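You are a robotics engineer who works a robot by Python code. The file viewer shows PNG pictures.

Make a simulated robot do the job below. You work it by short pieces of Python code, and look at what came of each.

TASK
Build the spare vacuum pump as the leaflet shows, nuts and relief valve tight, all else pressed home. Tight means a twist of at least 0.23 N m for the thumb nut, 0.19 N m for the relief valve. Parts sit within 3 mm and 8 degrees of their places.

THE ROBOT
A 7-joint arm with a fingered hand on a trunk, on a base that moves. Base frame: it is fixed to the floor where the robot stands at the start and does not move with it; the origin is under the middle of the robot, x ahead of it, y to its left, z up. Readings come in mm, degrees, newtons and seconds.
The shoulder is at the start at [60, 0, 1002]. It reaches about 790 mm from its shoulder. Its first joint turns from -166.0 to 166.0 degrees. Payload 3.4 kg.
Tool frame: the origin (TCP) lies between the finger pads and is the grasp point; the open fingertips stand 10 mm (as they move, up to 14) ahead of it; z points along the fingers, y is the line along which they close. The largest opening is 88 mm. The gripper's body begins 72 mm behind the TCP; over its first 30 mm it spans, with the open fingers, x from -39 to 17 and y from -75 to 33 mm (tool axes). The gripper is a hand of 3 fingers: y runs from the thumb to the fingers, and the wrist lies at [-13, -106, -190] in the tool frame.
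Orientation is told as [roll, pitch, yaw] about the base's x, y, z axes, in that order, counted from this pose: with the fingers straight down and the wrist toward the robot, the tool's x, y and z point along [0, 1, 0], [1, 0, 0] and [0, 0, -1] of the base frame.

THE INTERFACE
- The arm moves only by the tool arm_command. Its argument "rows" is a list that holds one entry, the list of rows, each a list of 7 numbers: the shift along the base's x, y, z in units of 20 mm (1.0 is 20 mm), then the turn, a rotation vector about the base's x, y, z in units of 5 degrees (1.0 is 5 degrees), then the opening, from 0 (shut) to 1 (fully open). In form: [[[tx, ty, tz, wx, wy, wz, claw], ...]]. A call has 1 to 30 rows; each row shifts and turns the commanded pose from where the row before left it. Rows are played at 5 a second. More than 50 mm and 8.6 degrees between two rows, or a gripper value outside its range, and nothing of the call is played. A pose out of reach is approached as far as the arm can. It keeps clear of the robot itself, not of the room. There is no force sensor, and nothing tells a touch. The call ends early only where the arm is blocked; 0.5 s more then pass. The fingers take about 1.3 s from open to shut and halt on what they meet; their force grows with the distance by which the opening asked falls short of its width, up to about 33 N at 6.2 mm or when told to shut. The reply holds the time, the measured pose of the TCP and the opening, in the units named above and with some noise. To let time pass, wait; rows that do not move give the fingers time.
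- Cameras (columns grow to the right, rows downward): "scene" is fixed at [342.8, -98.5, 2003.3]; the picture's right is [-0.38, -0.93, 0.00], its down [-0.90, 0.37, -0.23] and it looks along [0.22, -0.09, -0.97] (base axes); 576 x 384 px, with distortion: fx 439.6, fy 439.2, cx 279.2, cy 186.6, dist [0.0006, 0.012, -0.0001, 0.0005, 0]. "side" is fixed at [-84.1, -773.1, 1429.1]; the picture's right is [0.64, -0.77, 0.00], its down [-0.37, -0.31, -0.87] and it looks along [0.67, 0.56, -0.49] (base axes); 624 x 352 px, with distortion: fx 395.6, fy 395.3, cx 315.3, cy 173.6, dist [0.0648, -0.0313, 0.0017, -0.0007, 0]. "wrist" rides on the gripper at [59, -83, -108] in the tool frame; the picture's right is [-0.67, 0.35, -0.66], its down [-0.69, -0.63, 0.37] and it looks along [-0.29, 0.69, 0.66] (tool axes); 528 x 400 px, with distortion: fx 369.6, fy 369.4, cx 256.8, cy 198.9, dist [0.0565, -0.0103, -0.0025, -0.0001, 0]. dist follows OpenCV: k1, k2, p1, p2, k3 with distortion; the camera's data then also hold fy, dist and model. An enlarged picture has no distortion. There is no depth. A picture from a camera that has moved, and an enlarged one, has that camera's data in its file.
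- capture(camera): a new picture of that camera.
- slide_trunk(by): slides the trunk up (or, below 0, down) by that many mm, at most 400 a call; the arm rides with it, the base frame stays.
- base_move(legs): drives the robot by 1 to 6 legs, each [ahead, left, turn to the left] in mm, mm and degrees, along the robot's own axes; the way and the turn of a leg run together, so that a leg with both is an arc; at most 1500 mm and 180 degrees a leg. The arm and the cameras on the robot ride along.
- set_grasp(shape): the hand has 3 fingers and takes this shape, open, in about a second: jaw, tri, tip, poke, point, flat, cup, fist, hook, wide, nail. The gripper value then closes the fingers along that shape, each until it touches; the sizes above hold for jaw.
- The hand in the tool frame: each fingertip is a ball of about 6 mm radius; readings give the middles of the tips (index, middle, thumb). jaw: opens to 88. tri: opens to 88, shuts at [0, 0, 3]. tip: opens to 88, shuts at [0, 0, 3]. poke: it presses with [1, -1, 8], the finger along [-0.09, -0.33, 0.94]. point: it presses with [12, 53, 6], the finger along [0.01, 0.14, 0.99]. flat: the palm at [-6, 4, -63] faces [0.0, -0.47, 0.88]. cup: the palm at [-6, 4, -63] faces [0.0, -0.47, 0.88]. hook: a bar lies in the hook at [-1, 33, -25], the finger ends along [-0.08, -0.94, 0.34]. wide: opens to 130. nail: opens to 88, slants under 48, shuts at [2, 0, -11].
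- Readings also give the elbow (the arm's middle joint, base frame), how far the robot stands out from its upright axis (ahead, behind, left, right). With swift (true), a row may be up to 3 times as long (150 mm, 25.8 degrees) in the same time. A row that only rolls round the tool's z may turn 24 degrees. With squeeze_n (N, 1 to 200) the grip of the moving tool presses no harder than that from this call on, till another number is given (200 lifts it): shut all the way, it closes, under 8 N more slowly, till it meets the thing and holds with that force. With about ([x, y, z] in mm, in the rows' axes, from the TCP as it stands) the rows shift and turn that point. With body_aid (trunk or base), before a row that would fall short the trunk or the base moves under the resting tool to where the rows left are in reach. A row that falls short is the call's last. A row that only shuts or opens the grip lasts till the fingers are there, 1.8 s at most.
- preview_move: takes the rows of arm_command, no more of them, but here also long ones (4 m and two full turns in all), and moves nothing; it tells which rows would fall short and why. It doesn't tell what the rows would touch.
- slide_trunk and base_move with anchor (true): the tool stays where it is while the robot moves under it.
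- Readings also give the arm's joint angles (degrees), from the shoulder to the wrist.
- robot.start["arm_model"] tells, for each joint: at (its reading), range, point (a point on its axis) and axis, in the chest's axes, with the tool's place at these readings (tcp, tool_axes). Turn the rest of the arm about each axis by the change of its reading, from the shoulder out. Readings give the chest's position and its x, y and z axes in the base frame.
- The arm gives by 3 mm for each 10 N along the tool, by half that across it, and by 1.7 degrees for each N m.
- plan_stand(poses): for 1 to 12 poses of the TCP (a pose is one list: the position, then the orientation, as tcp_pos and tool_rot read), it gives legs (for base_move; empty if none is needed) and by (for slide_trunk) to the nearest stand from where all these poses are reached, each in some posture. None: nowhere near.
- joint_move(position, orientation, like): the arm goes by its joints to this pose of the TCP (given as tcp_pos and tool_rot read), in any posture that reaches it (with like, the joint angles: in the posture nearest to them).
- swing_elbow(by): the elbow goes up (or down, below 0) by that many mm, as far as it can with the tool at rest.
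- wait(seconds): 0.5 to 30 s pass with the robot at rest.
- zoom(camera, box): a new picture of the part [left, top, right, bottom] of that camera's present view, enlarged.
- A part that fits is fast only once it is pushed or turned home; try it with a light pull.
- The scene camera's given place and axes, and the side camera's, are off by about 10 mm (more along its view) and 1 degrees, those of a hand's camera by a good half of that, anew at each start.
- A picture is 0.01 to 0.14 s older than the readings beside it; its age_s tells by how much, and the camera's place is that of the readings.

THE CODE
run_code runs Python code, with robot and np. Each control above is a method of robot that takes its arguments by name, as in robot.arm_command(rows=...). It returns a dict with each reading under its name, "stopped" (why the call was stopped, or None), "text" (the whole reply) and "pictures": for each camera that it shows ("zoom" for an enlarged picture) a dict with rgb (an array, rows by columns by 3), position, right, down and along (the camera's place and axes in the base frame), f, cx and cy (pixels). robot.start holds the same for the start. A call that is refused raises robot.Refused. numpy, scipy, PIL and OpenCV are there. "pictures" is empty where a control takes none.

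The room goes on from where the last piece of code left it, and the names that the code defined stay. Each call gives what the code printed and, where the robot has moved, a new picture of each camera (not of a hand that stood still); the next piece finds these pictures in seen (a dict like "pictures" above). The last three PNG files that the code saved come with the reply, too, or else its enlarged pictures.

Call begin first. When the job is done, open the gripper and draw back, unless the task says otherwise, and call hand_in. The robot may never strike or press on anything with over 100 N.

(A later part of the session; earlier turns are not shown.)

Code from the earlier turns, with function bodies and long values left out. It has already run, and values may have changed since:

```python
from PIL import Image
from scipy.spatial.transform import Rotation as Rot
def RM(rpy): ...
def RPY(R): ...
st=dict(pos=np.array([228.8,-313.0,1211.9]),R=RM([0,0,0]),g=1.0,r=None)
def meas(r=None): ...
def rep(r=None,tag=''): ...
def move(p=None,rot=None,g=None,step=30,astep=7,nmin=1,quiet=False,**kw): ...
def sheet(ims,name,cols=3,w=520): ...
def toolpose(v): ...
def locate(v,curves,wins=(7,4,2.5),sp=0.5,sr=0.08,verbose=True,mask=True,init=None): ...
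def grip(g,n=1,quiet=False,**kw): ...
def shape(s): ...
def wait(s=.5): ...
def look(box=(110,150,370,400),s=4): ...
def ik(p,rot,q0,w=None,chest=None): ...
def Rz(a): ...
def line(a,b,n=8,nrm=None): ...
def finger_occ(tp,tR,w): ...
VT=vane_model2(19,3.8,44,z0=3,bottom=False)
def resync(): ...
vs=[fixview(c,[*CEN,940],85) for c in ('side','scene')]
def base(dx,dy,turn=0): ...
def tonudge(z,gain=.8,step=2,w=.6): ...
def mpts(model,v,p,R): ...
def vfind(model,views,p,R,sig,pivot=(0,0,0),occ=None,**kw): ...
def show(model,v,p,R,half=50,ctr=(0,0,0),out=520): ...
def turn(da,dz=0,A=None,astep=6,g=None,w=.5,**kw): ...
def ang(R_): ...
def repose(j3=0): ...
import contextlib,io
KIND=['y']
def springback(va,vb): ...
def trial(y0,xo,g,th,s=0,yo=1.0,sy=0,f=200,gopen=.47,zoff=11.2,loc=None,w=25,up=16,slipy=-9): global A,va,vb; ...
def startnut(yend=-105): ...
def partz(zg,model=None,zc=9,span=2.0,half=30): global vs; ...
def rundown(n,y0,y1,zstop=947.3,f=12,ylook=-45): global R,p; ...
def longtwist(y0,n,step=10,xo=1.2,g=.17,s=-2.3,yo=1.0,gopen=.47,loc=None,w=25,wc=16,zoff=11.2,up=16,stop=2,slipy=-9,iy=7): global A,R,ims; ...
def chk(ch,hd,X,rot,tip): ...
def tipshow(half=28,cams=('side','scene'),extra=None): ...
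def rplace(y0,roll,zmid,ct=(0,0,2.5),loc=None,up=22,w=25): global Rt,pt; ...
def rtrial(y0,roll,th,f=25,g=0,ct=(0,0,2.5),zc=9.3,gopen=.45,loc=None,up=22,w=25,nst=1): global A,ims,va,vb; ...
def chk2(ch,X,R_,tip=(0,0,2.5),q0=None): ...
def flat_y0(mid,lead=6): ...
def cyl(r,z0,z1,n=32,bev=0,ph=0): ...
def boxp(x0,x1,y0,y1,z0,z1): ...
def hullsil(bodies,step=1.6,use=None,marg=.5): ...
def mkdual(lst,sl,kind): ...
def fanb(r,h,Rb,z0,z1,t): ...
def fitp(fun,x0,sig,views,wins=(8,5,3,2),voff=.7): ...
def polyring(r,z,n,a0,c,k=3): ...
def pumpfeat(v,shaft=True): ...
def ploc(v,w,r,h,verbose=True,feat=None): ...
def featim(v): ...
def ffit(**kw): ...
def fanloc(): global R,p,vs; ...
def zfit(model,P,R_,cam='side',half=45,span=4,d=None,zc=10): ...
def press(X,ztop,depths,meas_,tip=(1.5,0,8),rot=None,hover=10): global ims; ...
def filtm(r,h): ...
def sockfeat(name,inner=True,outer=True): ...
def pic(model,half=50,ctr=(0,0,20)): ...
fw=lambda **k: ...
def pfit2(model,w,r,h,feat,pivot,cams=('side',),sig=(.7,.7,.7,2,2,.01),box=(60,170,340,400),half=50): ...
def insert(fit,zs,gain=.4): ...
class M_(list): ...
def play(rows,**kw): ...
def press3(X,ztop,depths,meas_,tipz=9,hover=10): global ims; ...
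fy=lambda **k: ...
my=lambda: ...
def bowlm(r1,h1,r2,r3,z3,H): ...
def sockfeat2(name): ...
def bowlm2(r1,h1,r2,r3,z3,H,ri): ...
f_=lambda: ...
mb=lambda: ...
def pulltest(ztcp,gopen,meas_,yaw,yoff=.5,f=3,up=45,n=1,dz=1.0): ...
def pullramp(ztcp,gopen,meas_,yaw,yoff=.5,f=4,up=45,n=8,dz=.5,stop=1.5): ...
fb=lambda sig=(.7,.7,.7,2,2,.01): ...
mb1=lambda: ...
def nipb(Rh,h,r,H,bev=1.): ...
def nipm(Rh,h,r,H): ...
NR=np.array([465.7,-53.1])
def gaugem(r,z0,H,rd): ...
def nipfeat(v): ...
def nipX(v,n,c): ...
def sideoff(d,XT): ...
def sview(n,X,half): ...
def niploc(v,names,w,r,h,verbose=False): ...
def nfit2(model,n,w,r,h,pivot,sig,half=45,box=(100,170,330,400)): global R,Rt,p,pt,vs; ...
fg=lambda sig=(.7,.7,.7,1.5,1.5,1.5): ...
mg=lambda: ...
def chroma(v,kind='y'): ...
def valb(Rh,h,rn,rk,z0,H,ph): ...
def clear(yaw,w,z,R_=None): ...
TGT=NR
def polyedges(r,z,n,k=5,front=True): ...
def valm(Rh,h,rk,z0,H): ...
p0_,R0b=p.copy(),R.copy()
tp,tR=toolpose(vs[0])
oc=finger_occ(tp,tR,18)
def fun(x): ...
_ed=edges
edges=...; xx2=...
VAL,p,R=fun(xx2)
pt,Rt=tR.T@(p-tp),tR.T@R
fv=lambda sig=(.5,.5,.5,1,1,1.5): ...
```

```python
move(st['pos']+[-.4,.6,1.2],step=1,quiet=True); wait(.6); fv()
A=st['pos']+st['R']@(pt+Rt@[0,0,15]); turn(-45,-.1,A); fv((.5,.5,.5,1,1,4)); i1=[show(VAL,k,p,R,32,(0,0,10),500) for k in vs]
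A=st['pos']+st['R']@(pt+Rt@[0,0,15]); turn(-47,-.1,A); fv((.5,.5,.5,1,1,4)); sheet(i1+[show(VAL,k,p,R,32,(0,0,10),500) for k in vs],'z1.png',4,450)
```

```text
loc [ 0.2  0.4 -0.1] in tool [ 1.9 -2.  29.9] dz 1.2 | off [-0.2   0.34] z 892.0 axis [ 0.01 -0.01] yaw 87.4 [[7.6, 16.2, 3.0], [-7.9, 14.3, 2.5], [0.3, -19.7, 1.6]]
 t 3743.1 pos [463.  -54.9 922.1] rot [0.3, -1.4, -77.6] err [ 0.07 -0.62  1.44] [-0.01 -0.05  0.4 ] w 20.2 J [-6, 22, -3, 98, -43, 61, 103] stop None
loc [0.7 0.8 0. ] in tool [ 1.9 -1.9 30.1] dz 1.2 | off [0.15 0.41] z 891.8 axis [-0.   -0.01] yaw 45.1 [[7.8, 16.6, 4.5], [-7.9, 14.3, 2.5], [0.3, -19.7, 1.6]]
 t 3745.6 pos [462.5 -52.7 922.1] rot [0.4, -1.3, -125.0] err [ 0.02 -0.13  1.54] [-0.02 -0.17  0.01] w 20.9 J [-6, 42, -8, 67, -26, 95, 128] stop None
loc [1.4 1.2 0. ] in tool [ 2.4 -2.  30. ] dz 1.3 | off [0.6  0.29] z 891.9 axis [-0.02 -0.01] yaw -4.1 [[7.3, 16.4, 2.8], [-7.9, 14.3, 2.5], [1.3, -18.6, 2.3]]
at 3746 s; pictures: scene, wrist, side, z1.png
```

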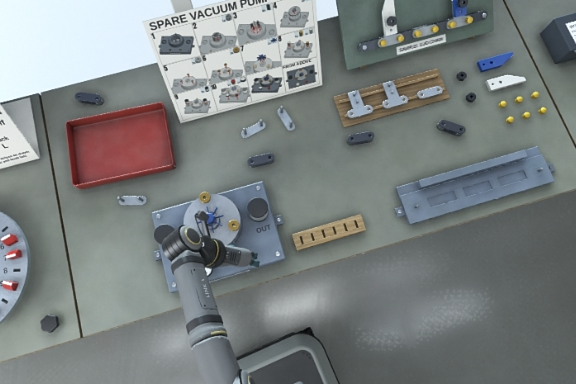

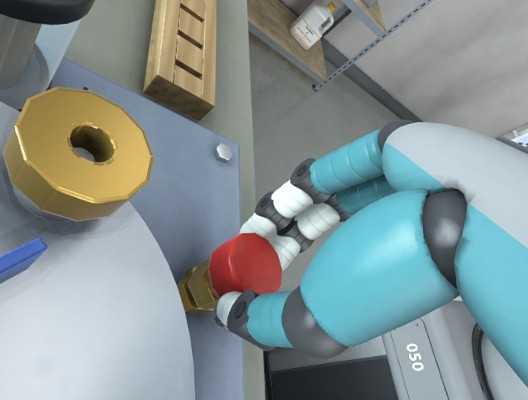

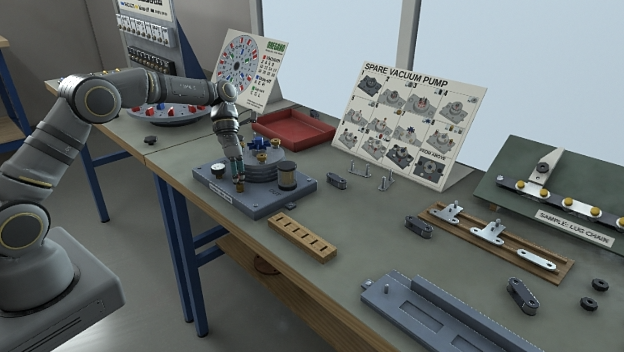

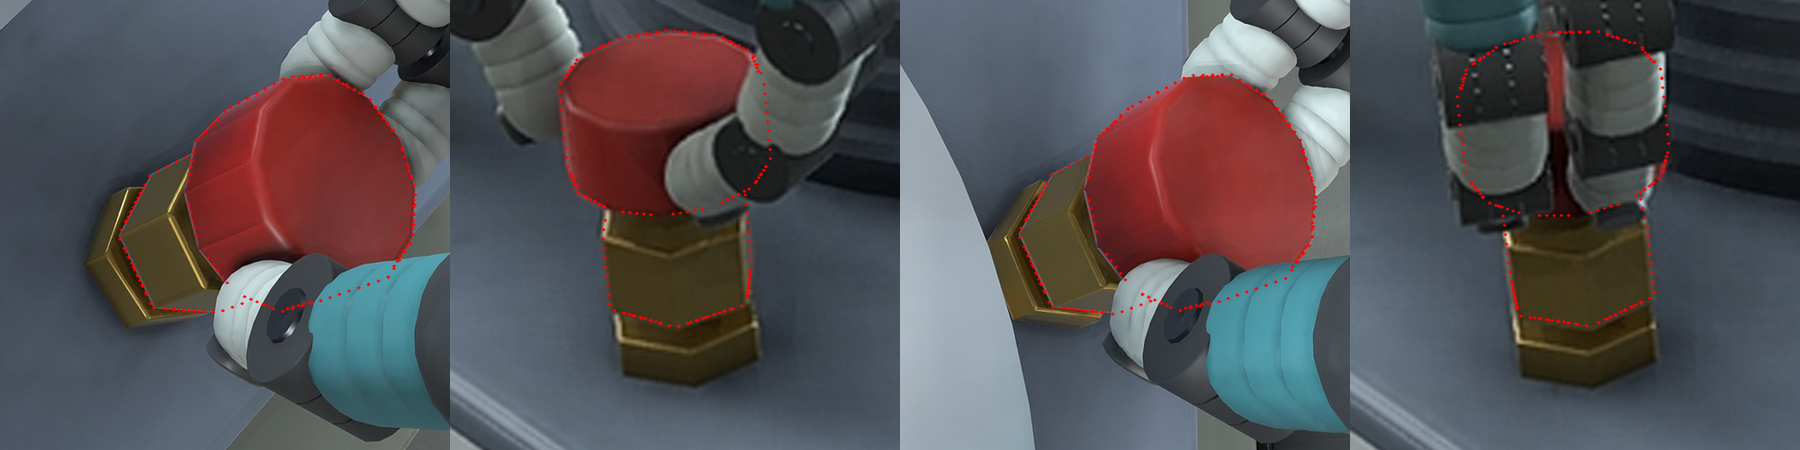

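```python
move(st['pos']+[0,0,1],quiet=True); wait(.5); grip(.44,quiet=True); wait(.5); move(st['pos']+[0,0,18],step=6,quiet=True); move([*TGT,st['pos'][2]],[0,0,-33],astep=8.5,quiet=True); wait(.6)
def vlook(z,a,sig=(.4,.4,1,1.5,1.5,8),w=25):
    global p,R,vs,pt
    v=look((100,170,330,400),4); tp,tR=toolpose(v); pt=tR.T@(np.r_[NR,z]-tp); d=niploc(v,['R'],w,[12,15],[(0,12),(19,34)]); tp,tR=toolpose(v)
    vs=[v,sview('R',[*NR,z+15],40)]; p,R=vfind(VAL,vs,np.r_[NR,z],Rz(a),sig,(0,0,10),finger_occ(tp,tR,w),verbose=False); return d
d=vlook(891.8,-4); print(d,p,R[:,2],ang(R)); pic(VAL,32,(0,0,10))
```

```text
[ 0.05  0.34 -0.06  0.    0.    0.  ] [465.86 -53.22 891.75] [-0.01  0.01  1.  ] -3.8662545612472177
at 3753 s; pictures: scene, wrist, side, z1.png
```

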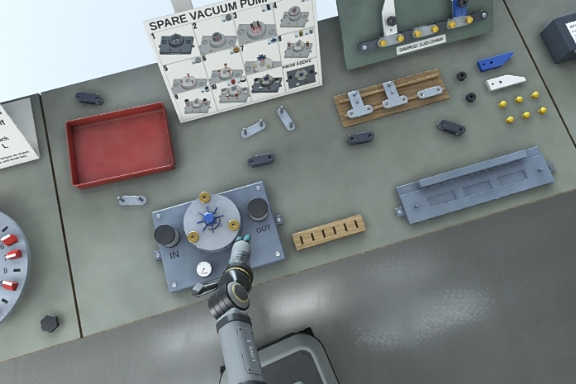

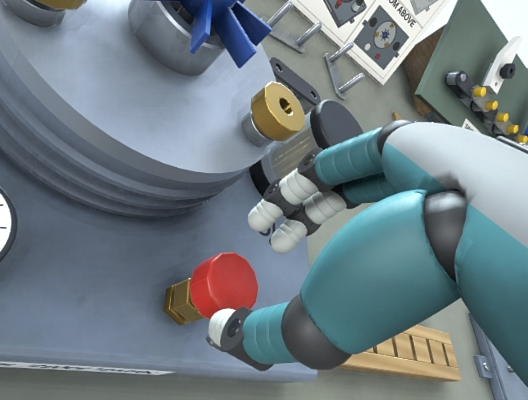

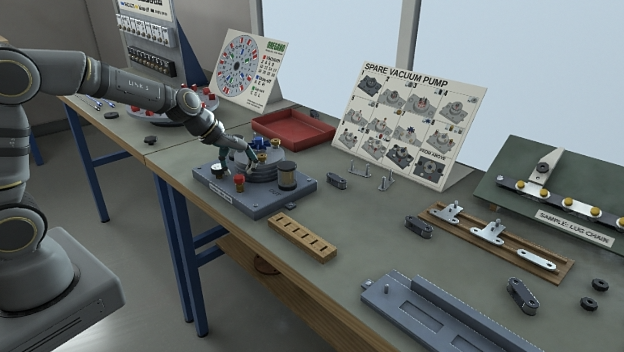

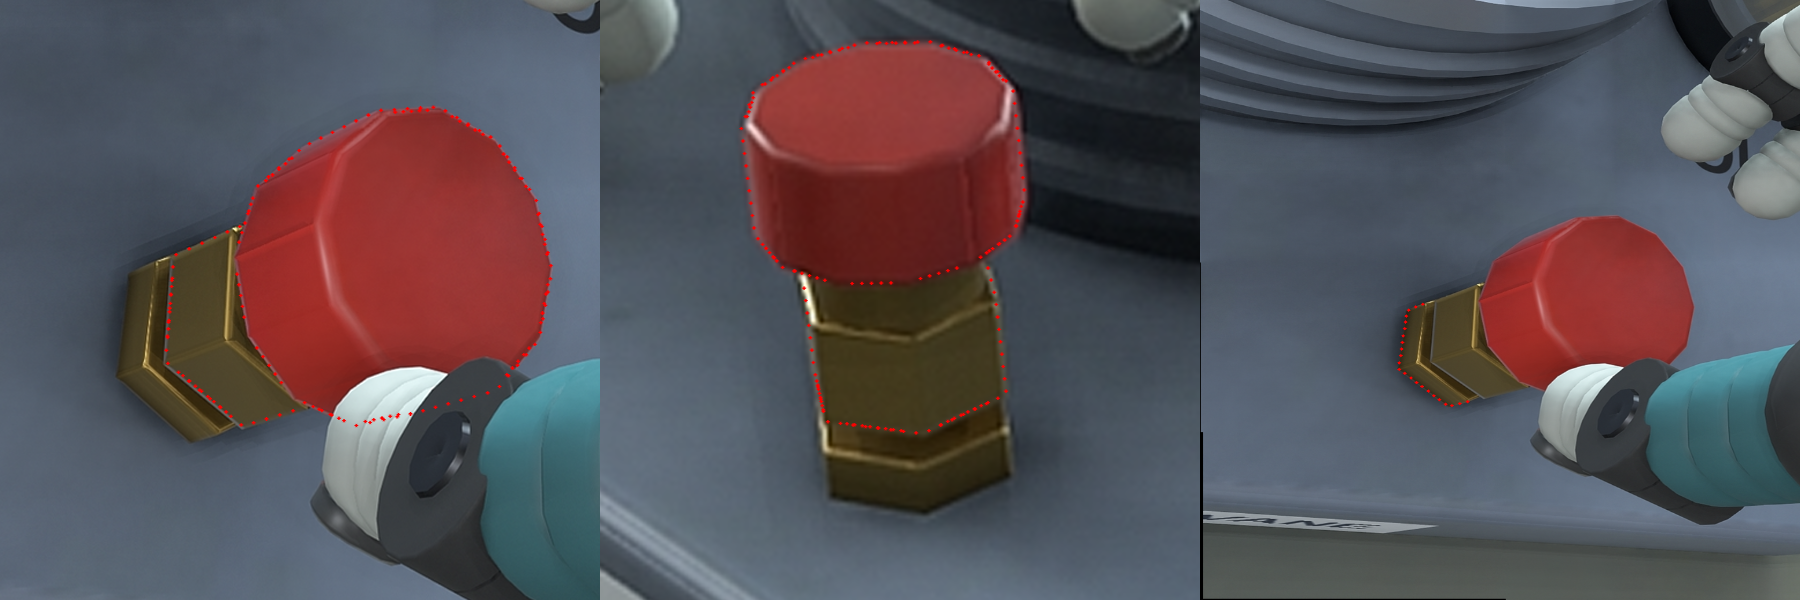

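```python
def vcentre(z,ct,w=25,up=(10,0,0),gain=(.85,.85,.6)):
    global pt
    for i,zz in enumerate(up):
        v=look((100,170,330,400),4); tp,tR=toolpose(v); pt=tR.T@(np.r_[NR,z]-tp); niploc(v,['R'],w,[12,15],[(0,12),(19,34)]); tp,tR=toolpose(v)
        e=np.r_[NR,z+zz]-tR@np.array(ct,float)-tp
        if np.linalg.norm(e[:2])>4.5: raise RuntimeError('off %s'%e)
        if i==len(up)-1 and np.linalg.norm(e)<.9: break
        move(st['pos']+e*[gain[i],gain[i],1 if i<2 else .6],step=4,quiet=True); wait(.6); tp=None
    if tp is None: v=look((100,170,330,400),4); tp,tR=toolpose(v); pt=tR.T@(np.r_[NR,z]-tp); niploc(v,['R'],w,[12,15],[(0,12),(19,34)]); tp,tR=toolpose(v)
    pt=tR.T@(np.r_[NR,z]-tp); return pt
def vstroke(y0=-33,y1=-125,f=9,n=1,zstop=887.9):
    global p,R,VT
    for i in range(n):
        z0,a0=p[2],ang(R)
        with contextlib.redirect_stdout(io.StringIO()):
            if abs(st['r']['joint angles'][2])>25: repose(3)
            c=vcentre(z0,(1.0,-1.6,30.2)).copy(); grip(0,squeeze_n=f); wait(.6); A=st['pos']+st['R']@pt
            turn(y1-y0,-.3,A,astep=7); T=st['r']['fingertips']; e=meas()[0]-st['pos']
            grip(.44,quiet=True); wait(.5); move(st['pos']+[0,0,18],step=6,quiet=True); move([*NR,st['pos'][2]],[0,0,y0],astep=8.5,quiet=True); wait(.6)
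            vlook(z0-.3,a0+y1-y0+3)
        lag=((ang(R)-(a0+y1-y0))+180)%360-180; VT+=y1-y0+lag
        print('c',c.round(1),'z %.2f dz %.2f lag %.1f total %.0f'%(p[2],p[2]-z0,lag,VT),'axis',R[:2,2].round(2),'err',e.round(1),T,'J3',st['r']['joint angles'][2])
        if p[2]<zstop or lag>14 or np.linalg.norm(R[:2,2])>.05: break
    pic(VAL,32,(0,0,10))
VT=-91; vstroke(n=3)
```

```text
c [ 0.4 -0.9 30.6] z 891.27 dz -0.48 lag 0.3 total -183 axis [ 0. -0.] err [0.6 0.4 0.8] [[7.0, 15.3, 3.9], [-8.0, 13.6, 3.2], [-1.2, -19.5, 1.7]] J3 -2.2
c [ 1.7 -1.5 30. ] z 890.93 dz -0.34 lag 4.4 total -270 axis [-0.01 -0.  ] err [-1.2  0.4  0.6] [[8.1, 14.1, 4.3], [-8.1, 14.2, 2.5], [0.8, -17.2, 2.2]] J3 -2.7
c [ 0.4 -1.8 31.1] z 890.65 dz -0.28 lag -0.1 total -362 axis [ 0.01 -0.01] err [-0.2  1.1  0.7] [[6.8, 13.9, 3.8], [-7.7, 14.1, 3.5], [-0.4, -20.6, 3.2]] J3 -3.4
at 3802 s; pictures: scene, wrist, side, z1.png
```

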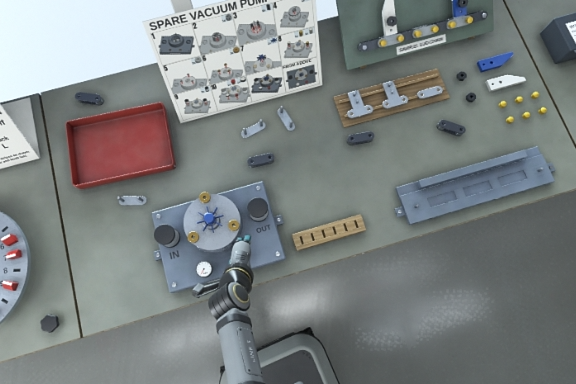

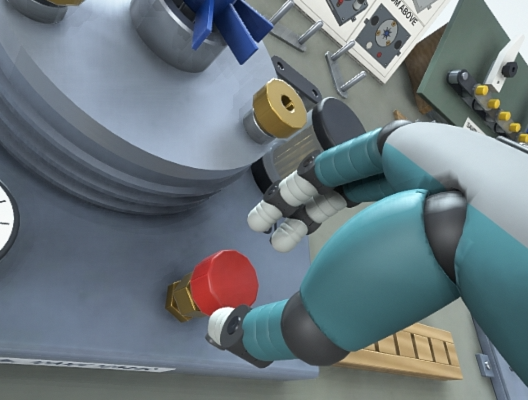

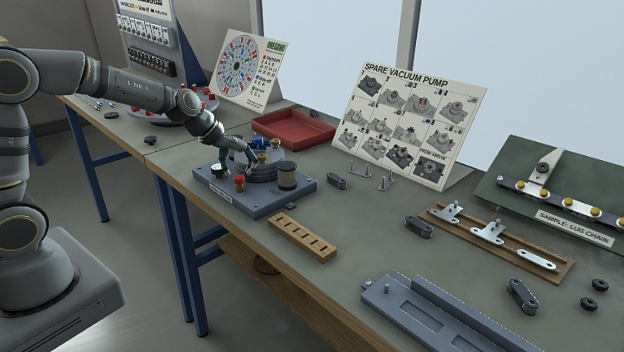

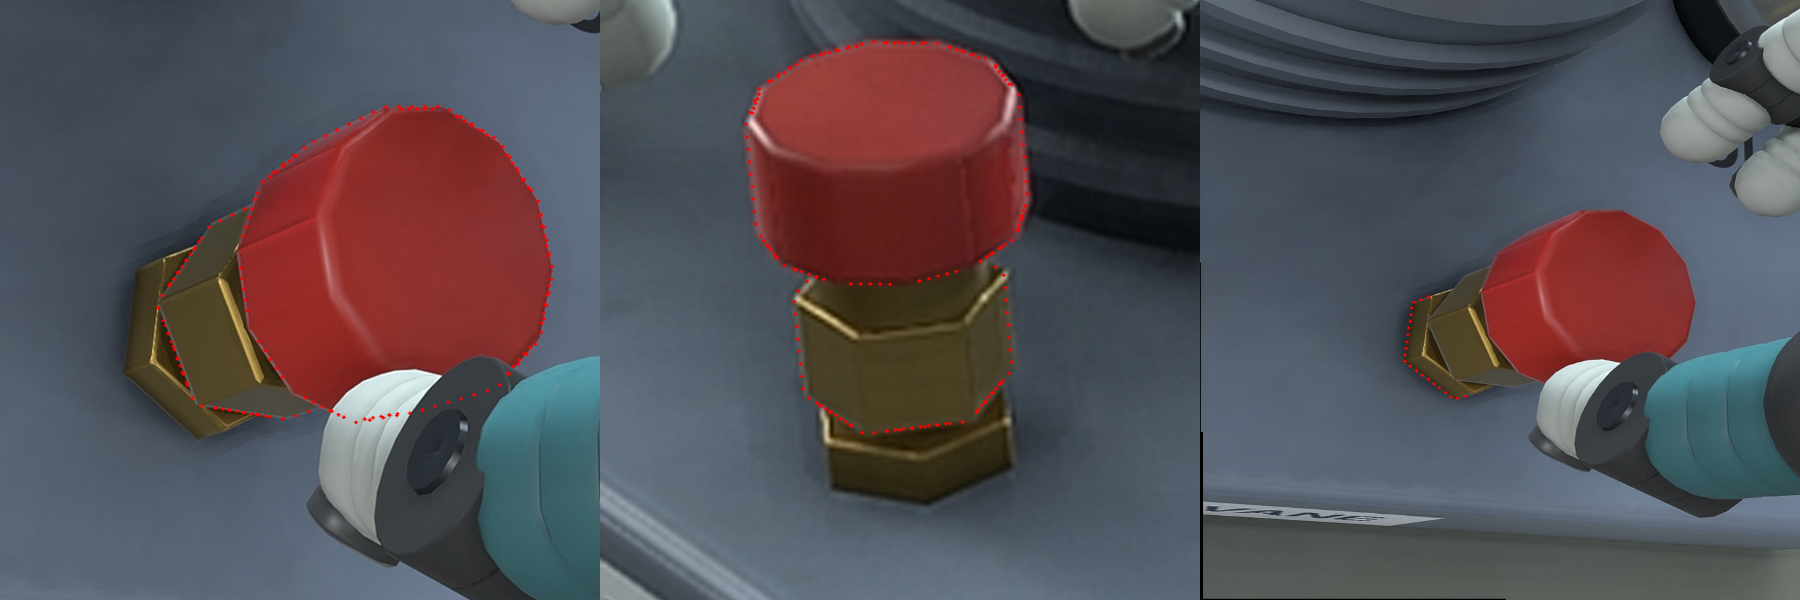

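```python
vstroke(n=4)
```

```text
c [ 1.3 -1.5 29.4] z 890.45 dz -0.19 lag 2.6 total -452 axis [-0.01  0.01] err [-0.3  1.2  0.8] [[7.4, 14.9, 4.1], [-8.0, 14.1, 2.4], [-0.3, -19.0, 3.2]] J3 -4.6
c [ 0.9 -2.5 29.5] z 890.04 dz -0.42 lag 2.4 total -541 axis [ 0.01 -0.01] err [0.9 0.5 0.6] [[8.4, 14.6, 4.2], [-7.9, 13.1, 2.7], [-0.6, -20.8, 1.6]] J3 -5.3
c [ 1.  -0.8 30.9] z 889.68 dz -0.35 lag 3.1 total -630 axis [-0. -0.] err [1.2 0.9 0.9] [[6.7, 15.9, 3.2], [-8.2, 14.9, 3.1], [-0.5, -18.4, 2.9]] J3 -8.3
c [ 1.2 -0.7 30.4] z 889.39 dz -0.30 lag 1.6 total -721 axis [ 0.01 -0.01] err [-0.2  1.7  0.9] [[6.7, 15.9, 2.8], [-7.8, 15.5, 2.4], [-0.2, -17.9, 2.8]] J3 -8.7
at 3868 s; pictures: scene, wrist, side, z1.png
```

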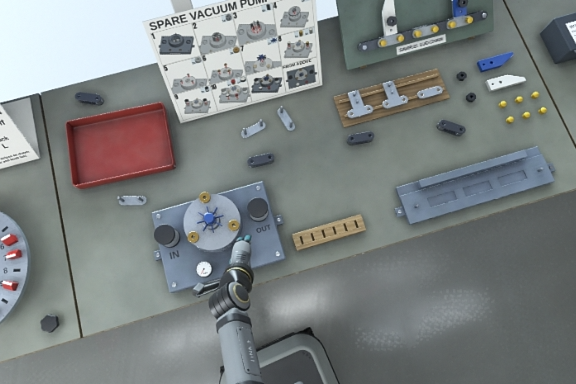

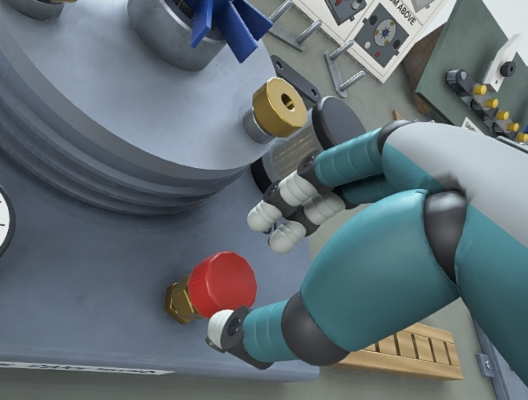

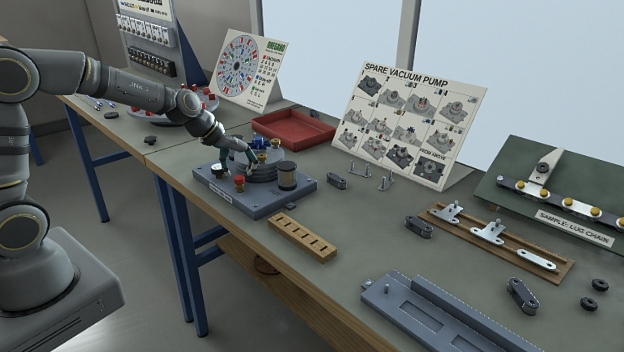

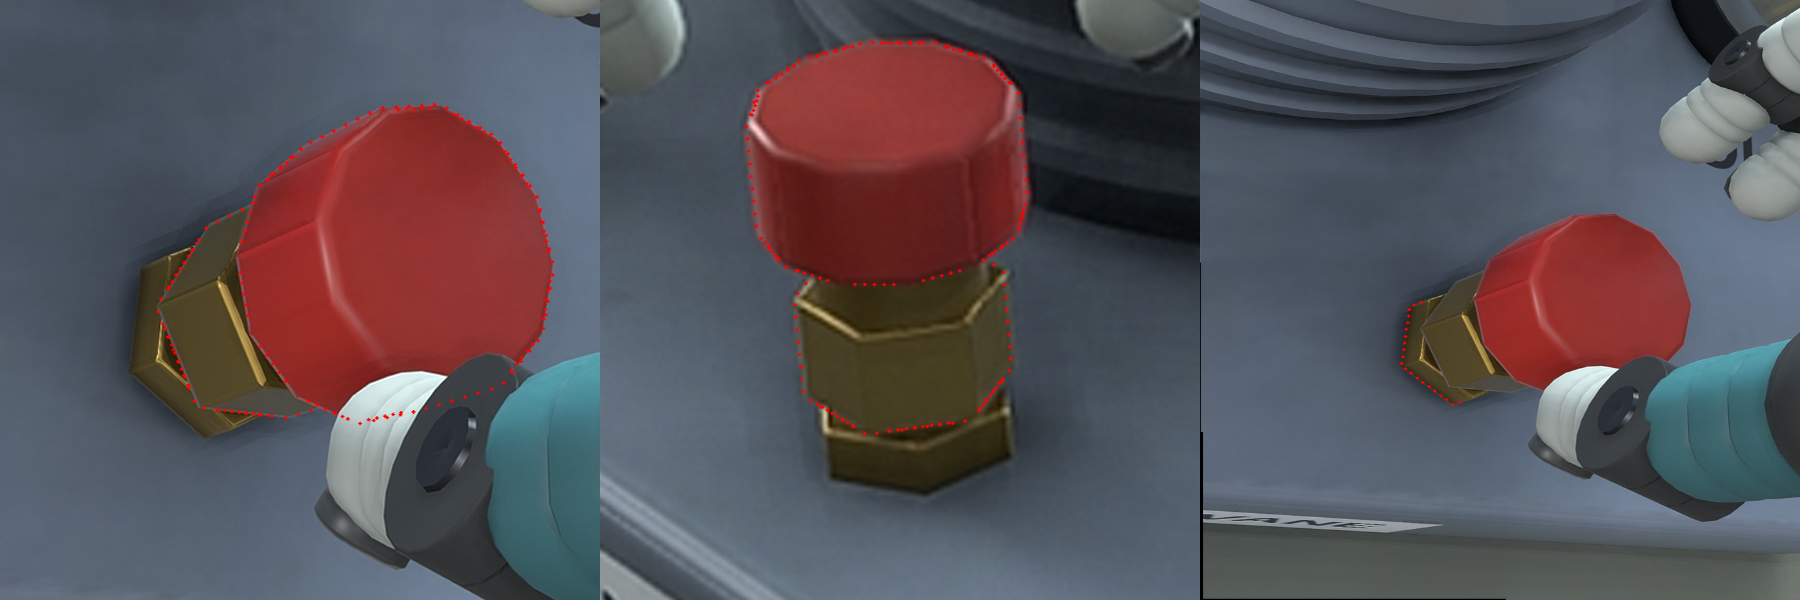

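```python
vstroke(n=5,zstop=887.75)
```

```text
c [ 1.1 -1.8 29.3] z 889.28 dz -0.11 lag 0.7 total -812 axis [-0.  0.] err [0.4 1.9 2.6] [[8.1, 14.4, 3.9], [-8.3, 13.4, 4.4], [0.7, -18.7, 3.4]] J3 -8.9
c [ 1.5 -1.1 31.3] z 888.84 dz -0.44 lag 3.9 total -900 axis [ 0.   -0.01] err [-0.8  0.7  2.5] [[7.9, 15.6, 3.1], [-7.8, 13.8, 3.0], [-0.6, -18.1, 1.7]] J3 -11.8
c [ 0.5 -1.9 30.3] z 888.67 dz -0.17 lag 6.6 total -986 axis [-0.01  0.01] err [1.1 1.8 2.8] [[8.2, 14.4, 3.0], [-8.9, 14.6, 2.5], [-1.1, -19.0, 2.3]] J3 -11.9
c [ 1.5 -1.8 29.9] z 888.55 dz -0.12 lag 18.0 total -1060 axis [ 0.02 -0.01] err [1.5 1.5 3.7] [[8.2, 13.9, 3.2], [-7.0, 13.4, 3.6], [-0.9, -19.9, 2.3]] J3 -14.7
at 3932 s; pictures: scene, wrist, side, z1.png
```

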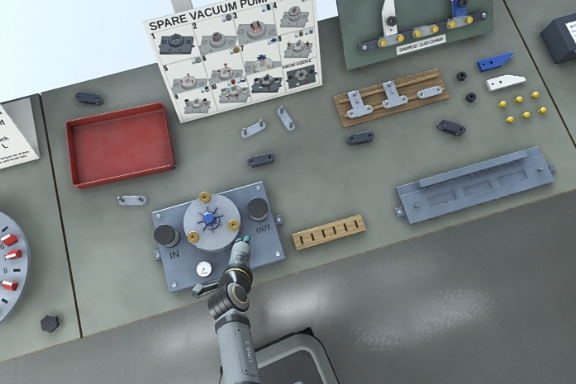

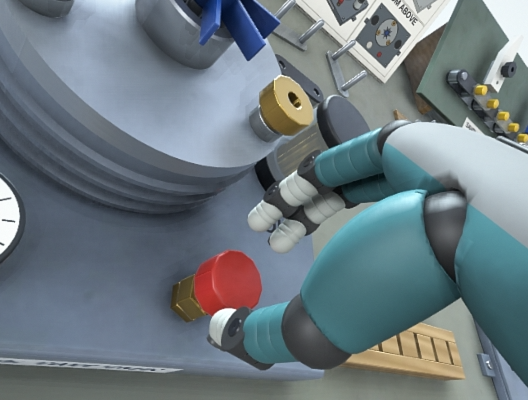

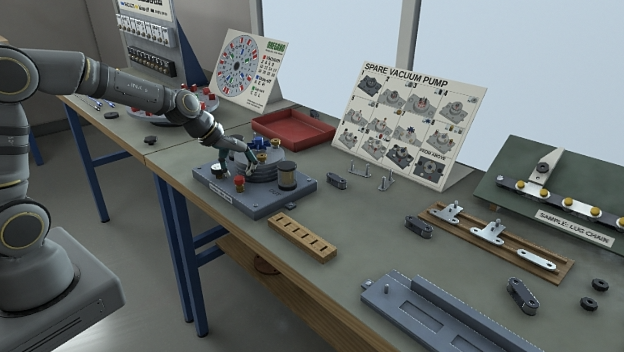

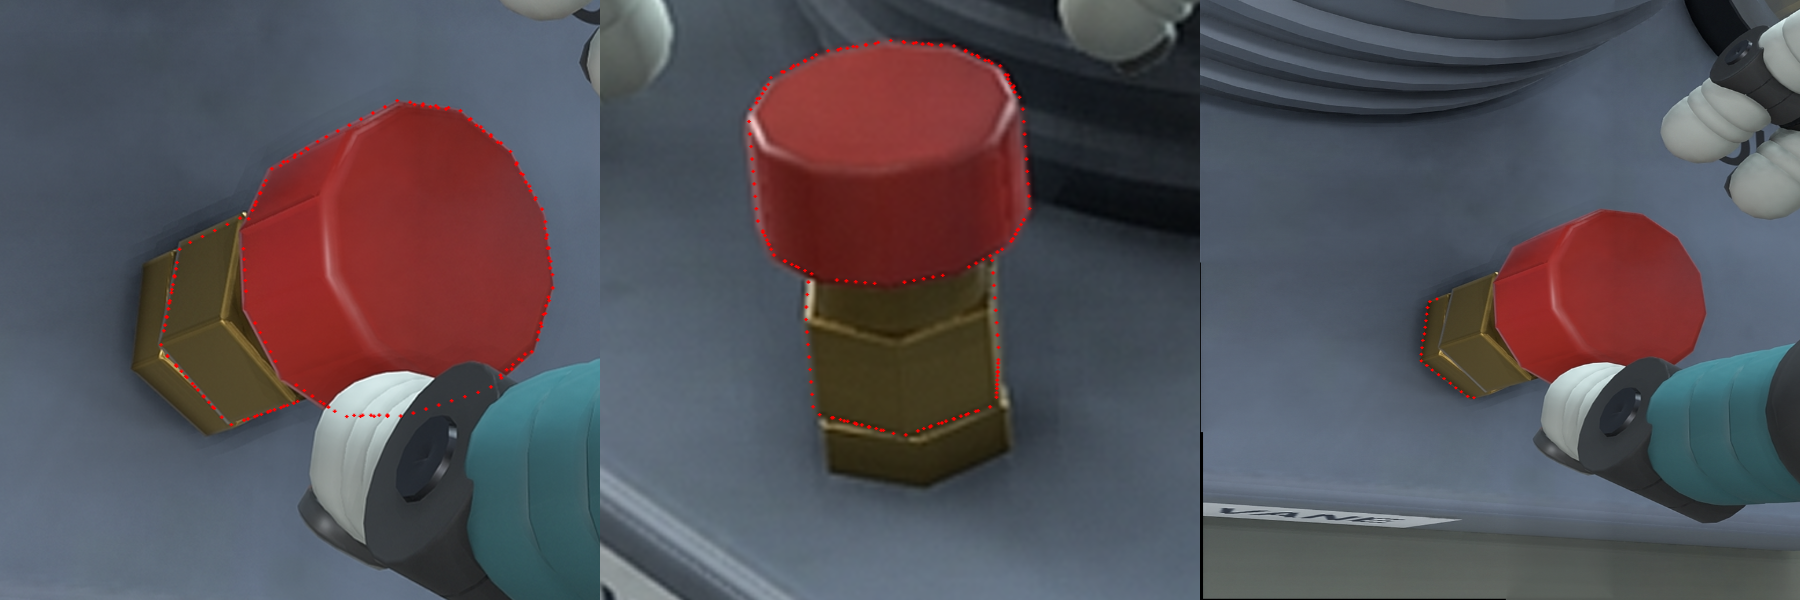

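```python
rep(); resync(); vstroke(n=1,f=11)
```

```text
t 3931.7 pos [465.8 -51.1 937.2] rot [-0.2, -0.4, -33.1] err [0.1  2.   4.17] [-0.39 -0.23 -0.1 ] w 37.9 J [-9, 9, -15, 112, -31, 29, 52] stop None
c [ 1.2 -2.1 29.5] z 888.42 dz -0.13 lag 25.6 total -1126 axis [-0.01 -0.01] err [-1.9  2.2 -0.6] [[6.5, 14.1, 3.7], [-7.7, 9.9, 1.9], [-7.0, -13.8, 1.0]] J3 -13.7
at 3948 s; pictures: scene, wrist, side, z1.png
```

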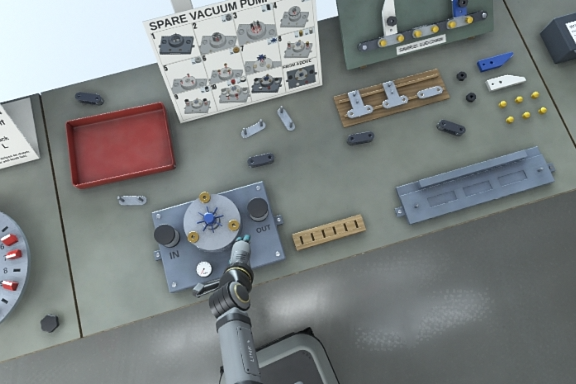

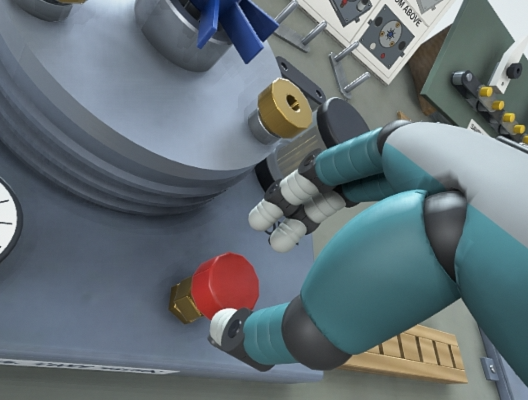

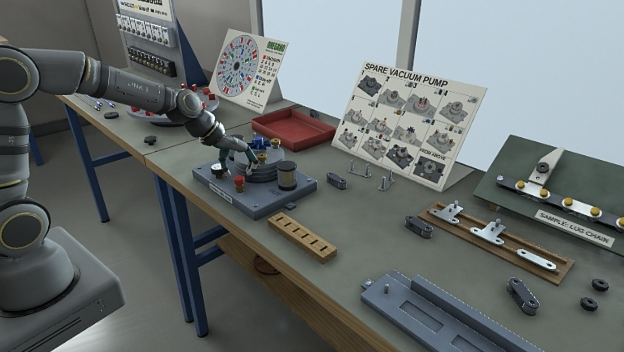

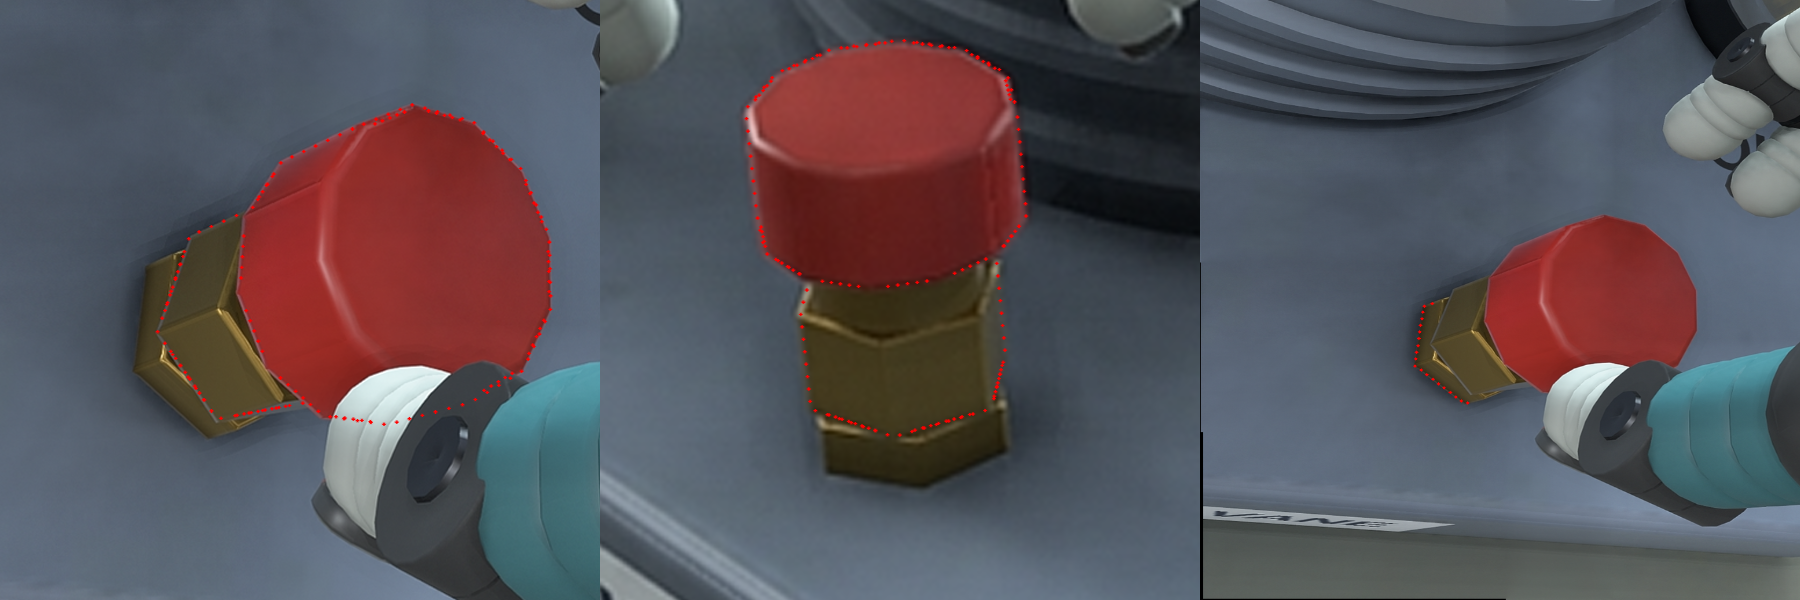

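```python
VA=ang(R); VZ2=p[2]
move([*st['pos'][:2],1040],step=15,quiet=True); base(-75,-25); shape('tip'); grip(.45)
for y0 in (-55,-75,-100): print(y0,chk2(st['r']['chest position'],[*NR,915],Rz(y0)@RM([65,0,0]),q0=np.array([0,20,0,115,0,-45,100.])),clear(0,26,915,Rz(y0)@RM([65,0,0])))
print(st['r']['joint angles'])
```

```text
chest [-122.9, -0.7, 1003.0] [-123.5, -1.3, 0.6] tcp [ 391.84  -78.74 1040.08]
tip 78.4 [[-0.2, 49.3, 2.0], [-6.8, -2.5, -36.8], [-0.5, -49.6, 1.8]]
grip 0.45 w 38.9 [[0.1, 26.0, 3.7], [-6.8, -2.6, -39.1], [0.3, -25.5, 2.9]]
-55 ([12, 23, 0, 125, -11, -39, 81], np.float64(0.0), 'elbow', array([  68.,  -29., 1230.]), 'wr', array([257., -69., 985.]), 'cam', array([ 356.,  -28., 1015.])) [28.3, 35.0, 65.8, 53.4, 56.5]
-75 ([-1, 23, 0, 125, 37, -42, 55], np.float64(0.0), 'elbow', array([  71.,    1., 1230.]), 'wr', array([264.,   3., 985.]), 'cam', array([ 372.,    8., 1015.])) [36.4, 43.3, 73.9, 42.6, 66.4]
-100 ([-13, 31, 0, 112, 81, -58, 35], np.float64(0.0), 'elbow', array([  96.,   35., 1210.]), 'wr', array([307.,  83., 985.]), 'cam', array([ 406.,   42., 1015.])) [25.3, 54.5, 62.8, 31.8, 76.1]
[-5.9, 3.7, -12.1, 98.3, -20.9, 46.7, 37.4]
at 3955 s; pictures: scene, wrist, side, 14638_zoom.png
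```

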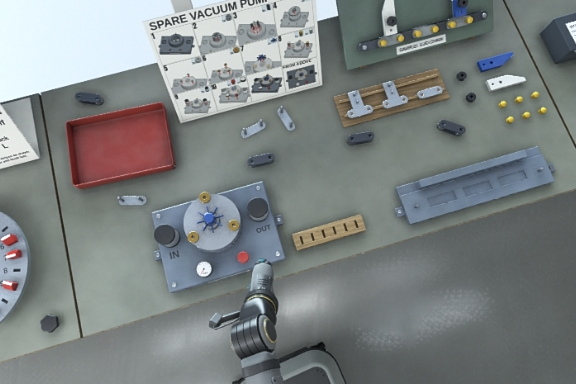

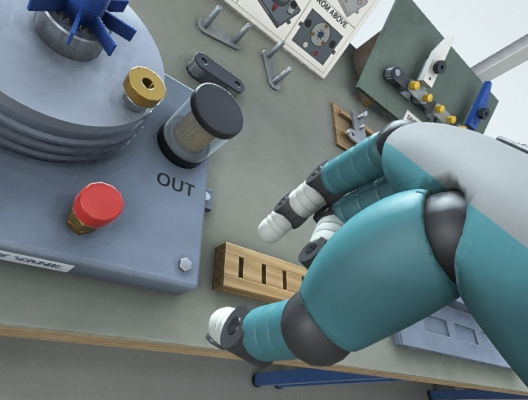

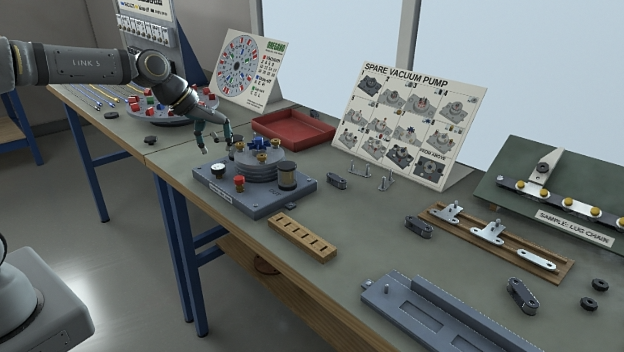

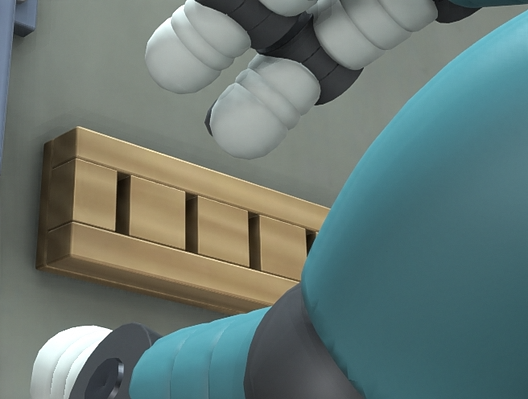

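```python
R_=Rz(-65)@RM([65,0,0]); P=np.array([440,-55,1080.]); move(P,step=20,quiet=True)
q,e=ik(P,R_,np.array([5,5,0,115,15,-55,65.])); print(q,e)
r=robot.joint_move(position=[float(a) for a in P],orientation=[float(a) for a in RPY(R_)],like=[float(a) for a in q]); st['r']=r; print(r['stopped']); wait(); resync(); rep()
move([*NR,1000],R_,step=15,quiet=True); move([*NR,945],step=12); wait(.6)
TGT=NR; p=np.r_[NR,VZ2]; R=Rz(VA); TOP=[33.6,13.5,12]; KIND[0]='r'
def vloc(v):
    """camera fix on the seated valve itself"""
    X,T=mpts(VAL.sil,v,p,R); X=p+X@R.T; T=T@R.T; tp,tR=toolpose(v); k=~finger_occ(tp,tR,25)(v,X)&(X[:,2]>p[2]+5); vc=chroma(v,'w')
    d=locate(vc,[(X[k],T[k])],wins=(20,12,6,3,2),sp=np.array([1.5,1.5,.4]),sr=.05,mask=False,verbose=True); v['c'],v['Rc']=vc['c'],vc['Rc']; v['feat']=X[k]
v=look((100,170,370,400),3); vloc(v); print(toolpose(v)[0]); Image.fromarray(featim(v)).save('z1.png')
```

```text
[  6.98  -5.63   0.   123.9   43.09 -11.39  34.63] 1.7649341188070558e-13
None
 t 3958.4 pos [ 439.1  -55.1 1080.4] rot [65.1, 0.2, -65.0] err [-0.81 -0.18 -0.34] [-0.04  0.03  0.08] w 39.3 J [6, -6, 0, 124, 44, -12, 34] stop None
 t 3961.5 pos [465.9 -53.1 943.8] rot [64.8, -0.2, -65.1] err [ 0.2 -0.  -1.2] [-0.27  0.1  -0.1 ] w 39.3 J [6, 18, 0, 126, 16, -34, 64] stop None
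locate [ 0.87  0.32 -0.01  0.   -0.    0.  ] inl 20 / 24
[466.98 -52.57 943.78]
at 3962 s; pictures: scene, wrist, side, z1.png
```

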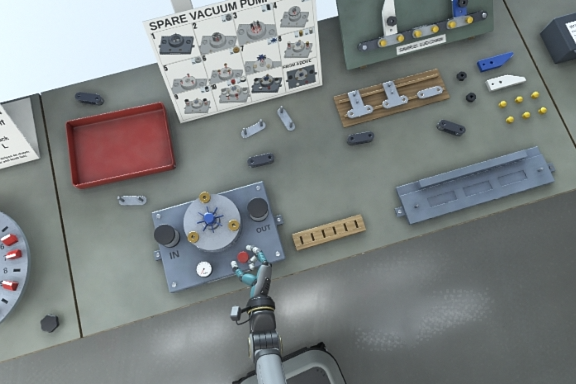

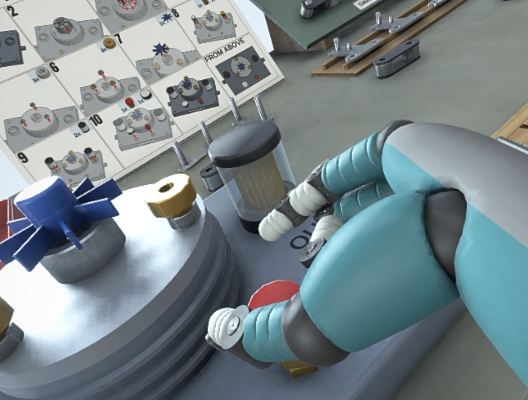

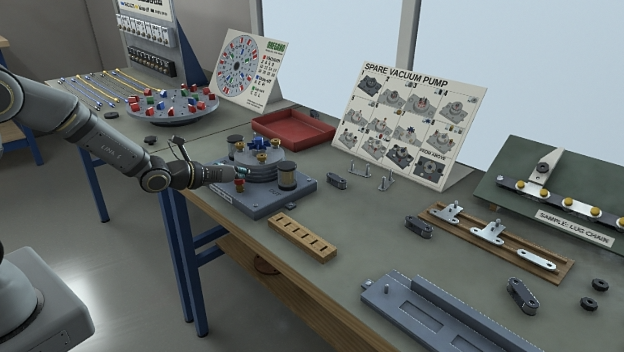

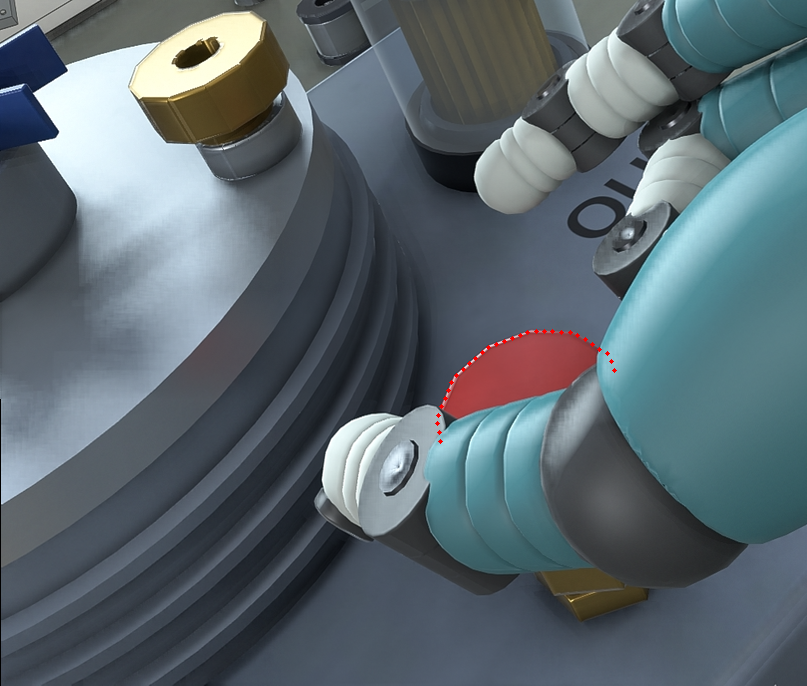

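```python
rtrial(flat_y0(-65),65,22,f=25,ct=(0,0,2.6),zc=26.8,loc=vloc)
```

```text
y-57 r65 th22 f25 g0.00 | c0 [ 0.2 -0.3  1.6] F [  5. -12.   3.] TAU 0.38 nut 34.6 (-5.4) [] 
      [[-0.5, 16.0, 3.9], [1.2, -16.6, 3.4]] [[0.9, 16.6, 4.3], [-1.0, -16.8, 1.7]]
at 3979 s; pictures: scene, wrist, side, z2.png
```

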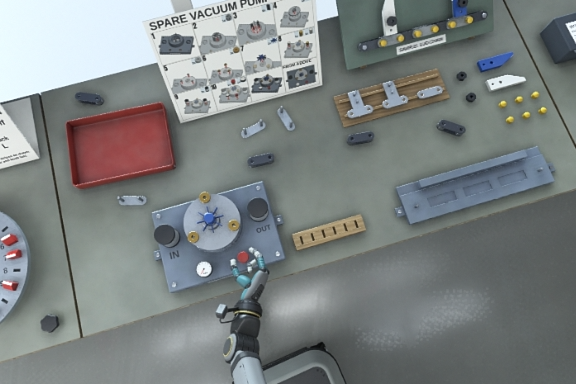

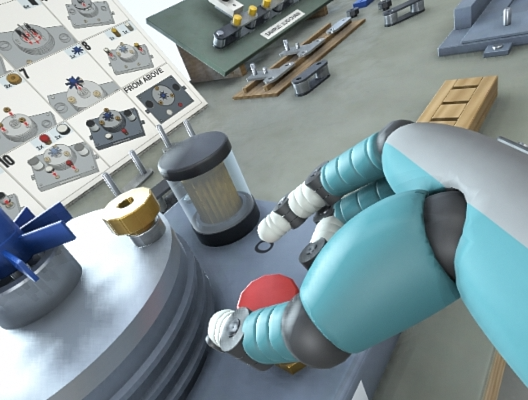

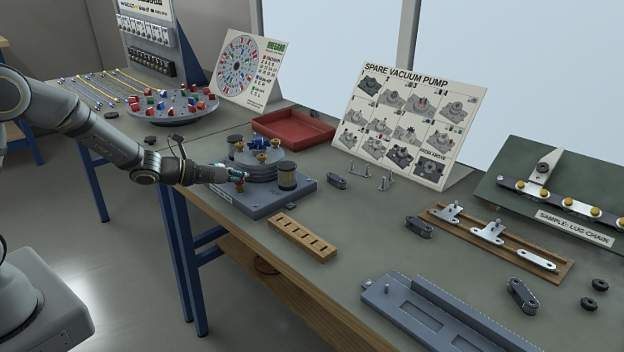

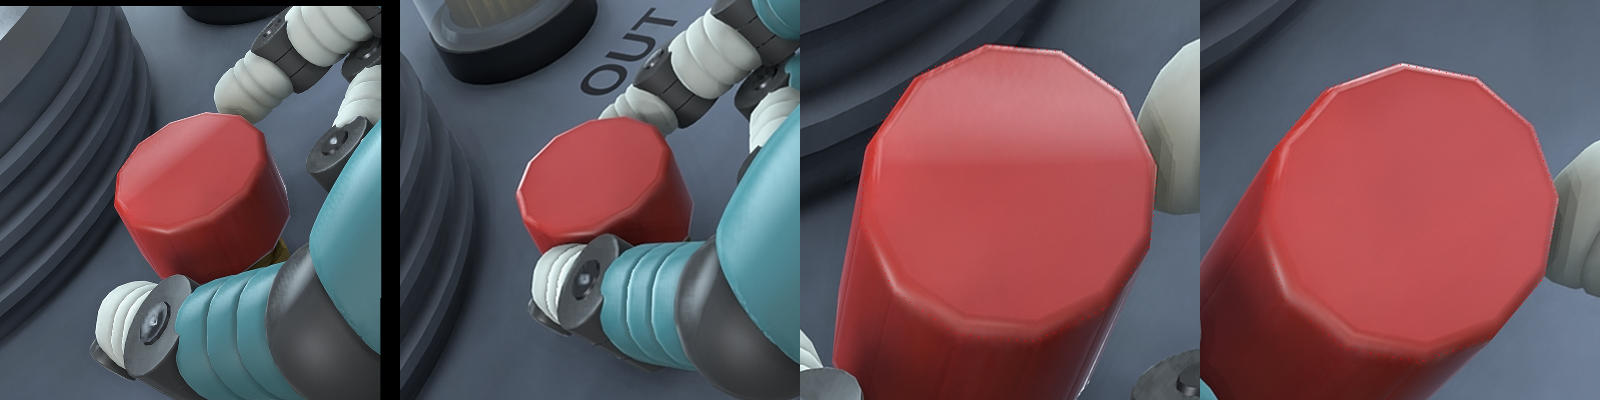

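```python
for i in range(3): rtrial(flat_y0(-65,4),65,20,f=25,ct=(0,0,2.8),zc=26.8,loc=vloc)
```

```text
y-66 r65 th20 f25 g0.00 | c0 [ 0.7 -0.1  2.9] F [-3. -9. -5.] TAU 0.29 nut 31.3 (-3.4) [] 
      [[0.0, 16.1, 2.7], [0.1, -17.1, 2.0]] [[-0.2, 16.9, 4.5], [-2.1, -16.1, 1.8]]
y-69 r65 th20 f25 g0.00 | c0 [0.4 0.1 2.9] F [-1. -4. -1.] TAU 0.33 nut 27.5 (-4.3) [] 
      [[0.1, 15.9, 3.0], [0.2, -16.9, 2.4]] [[-0.4, 16.5, 4.5], [-1.7, -15.9, 1.4]]
y-73 r65 th20 f25 g0.00 | c0 [0.  0.3 3.3] F [ 6. -1.  2.] TAU 0.03 nut 27.6 (-0.5) [] 
      [[0.4, 17.5, 2.9], [0.1, -15.5, 2.0]] [[0.4, 17.5, 2.9], [-0.2, -14.8, 2.6]]
at 4025 s; pictures: scene, wrist, side, z2.png
```

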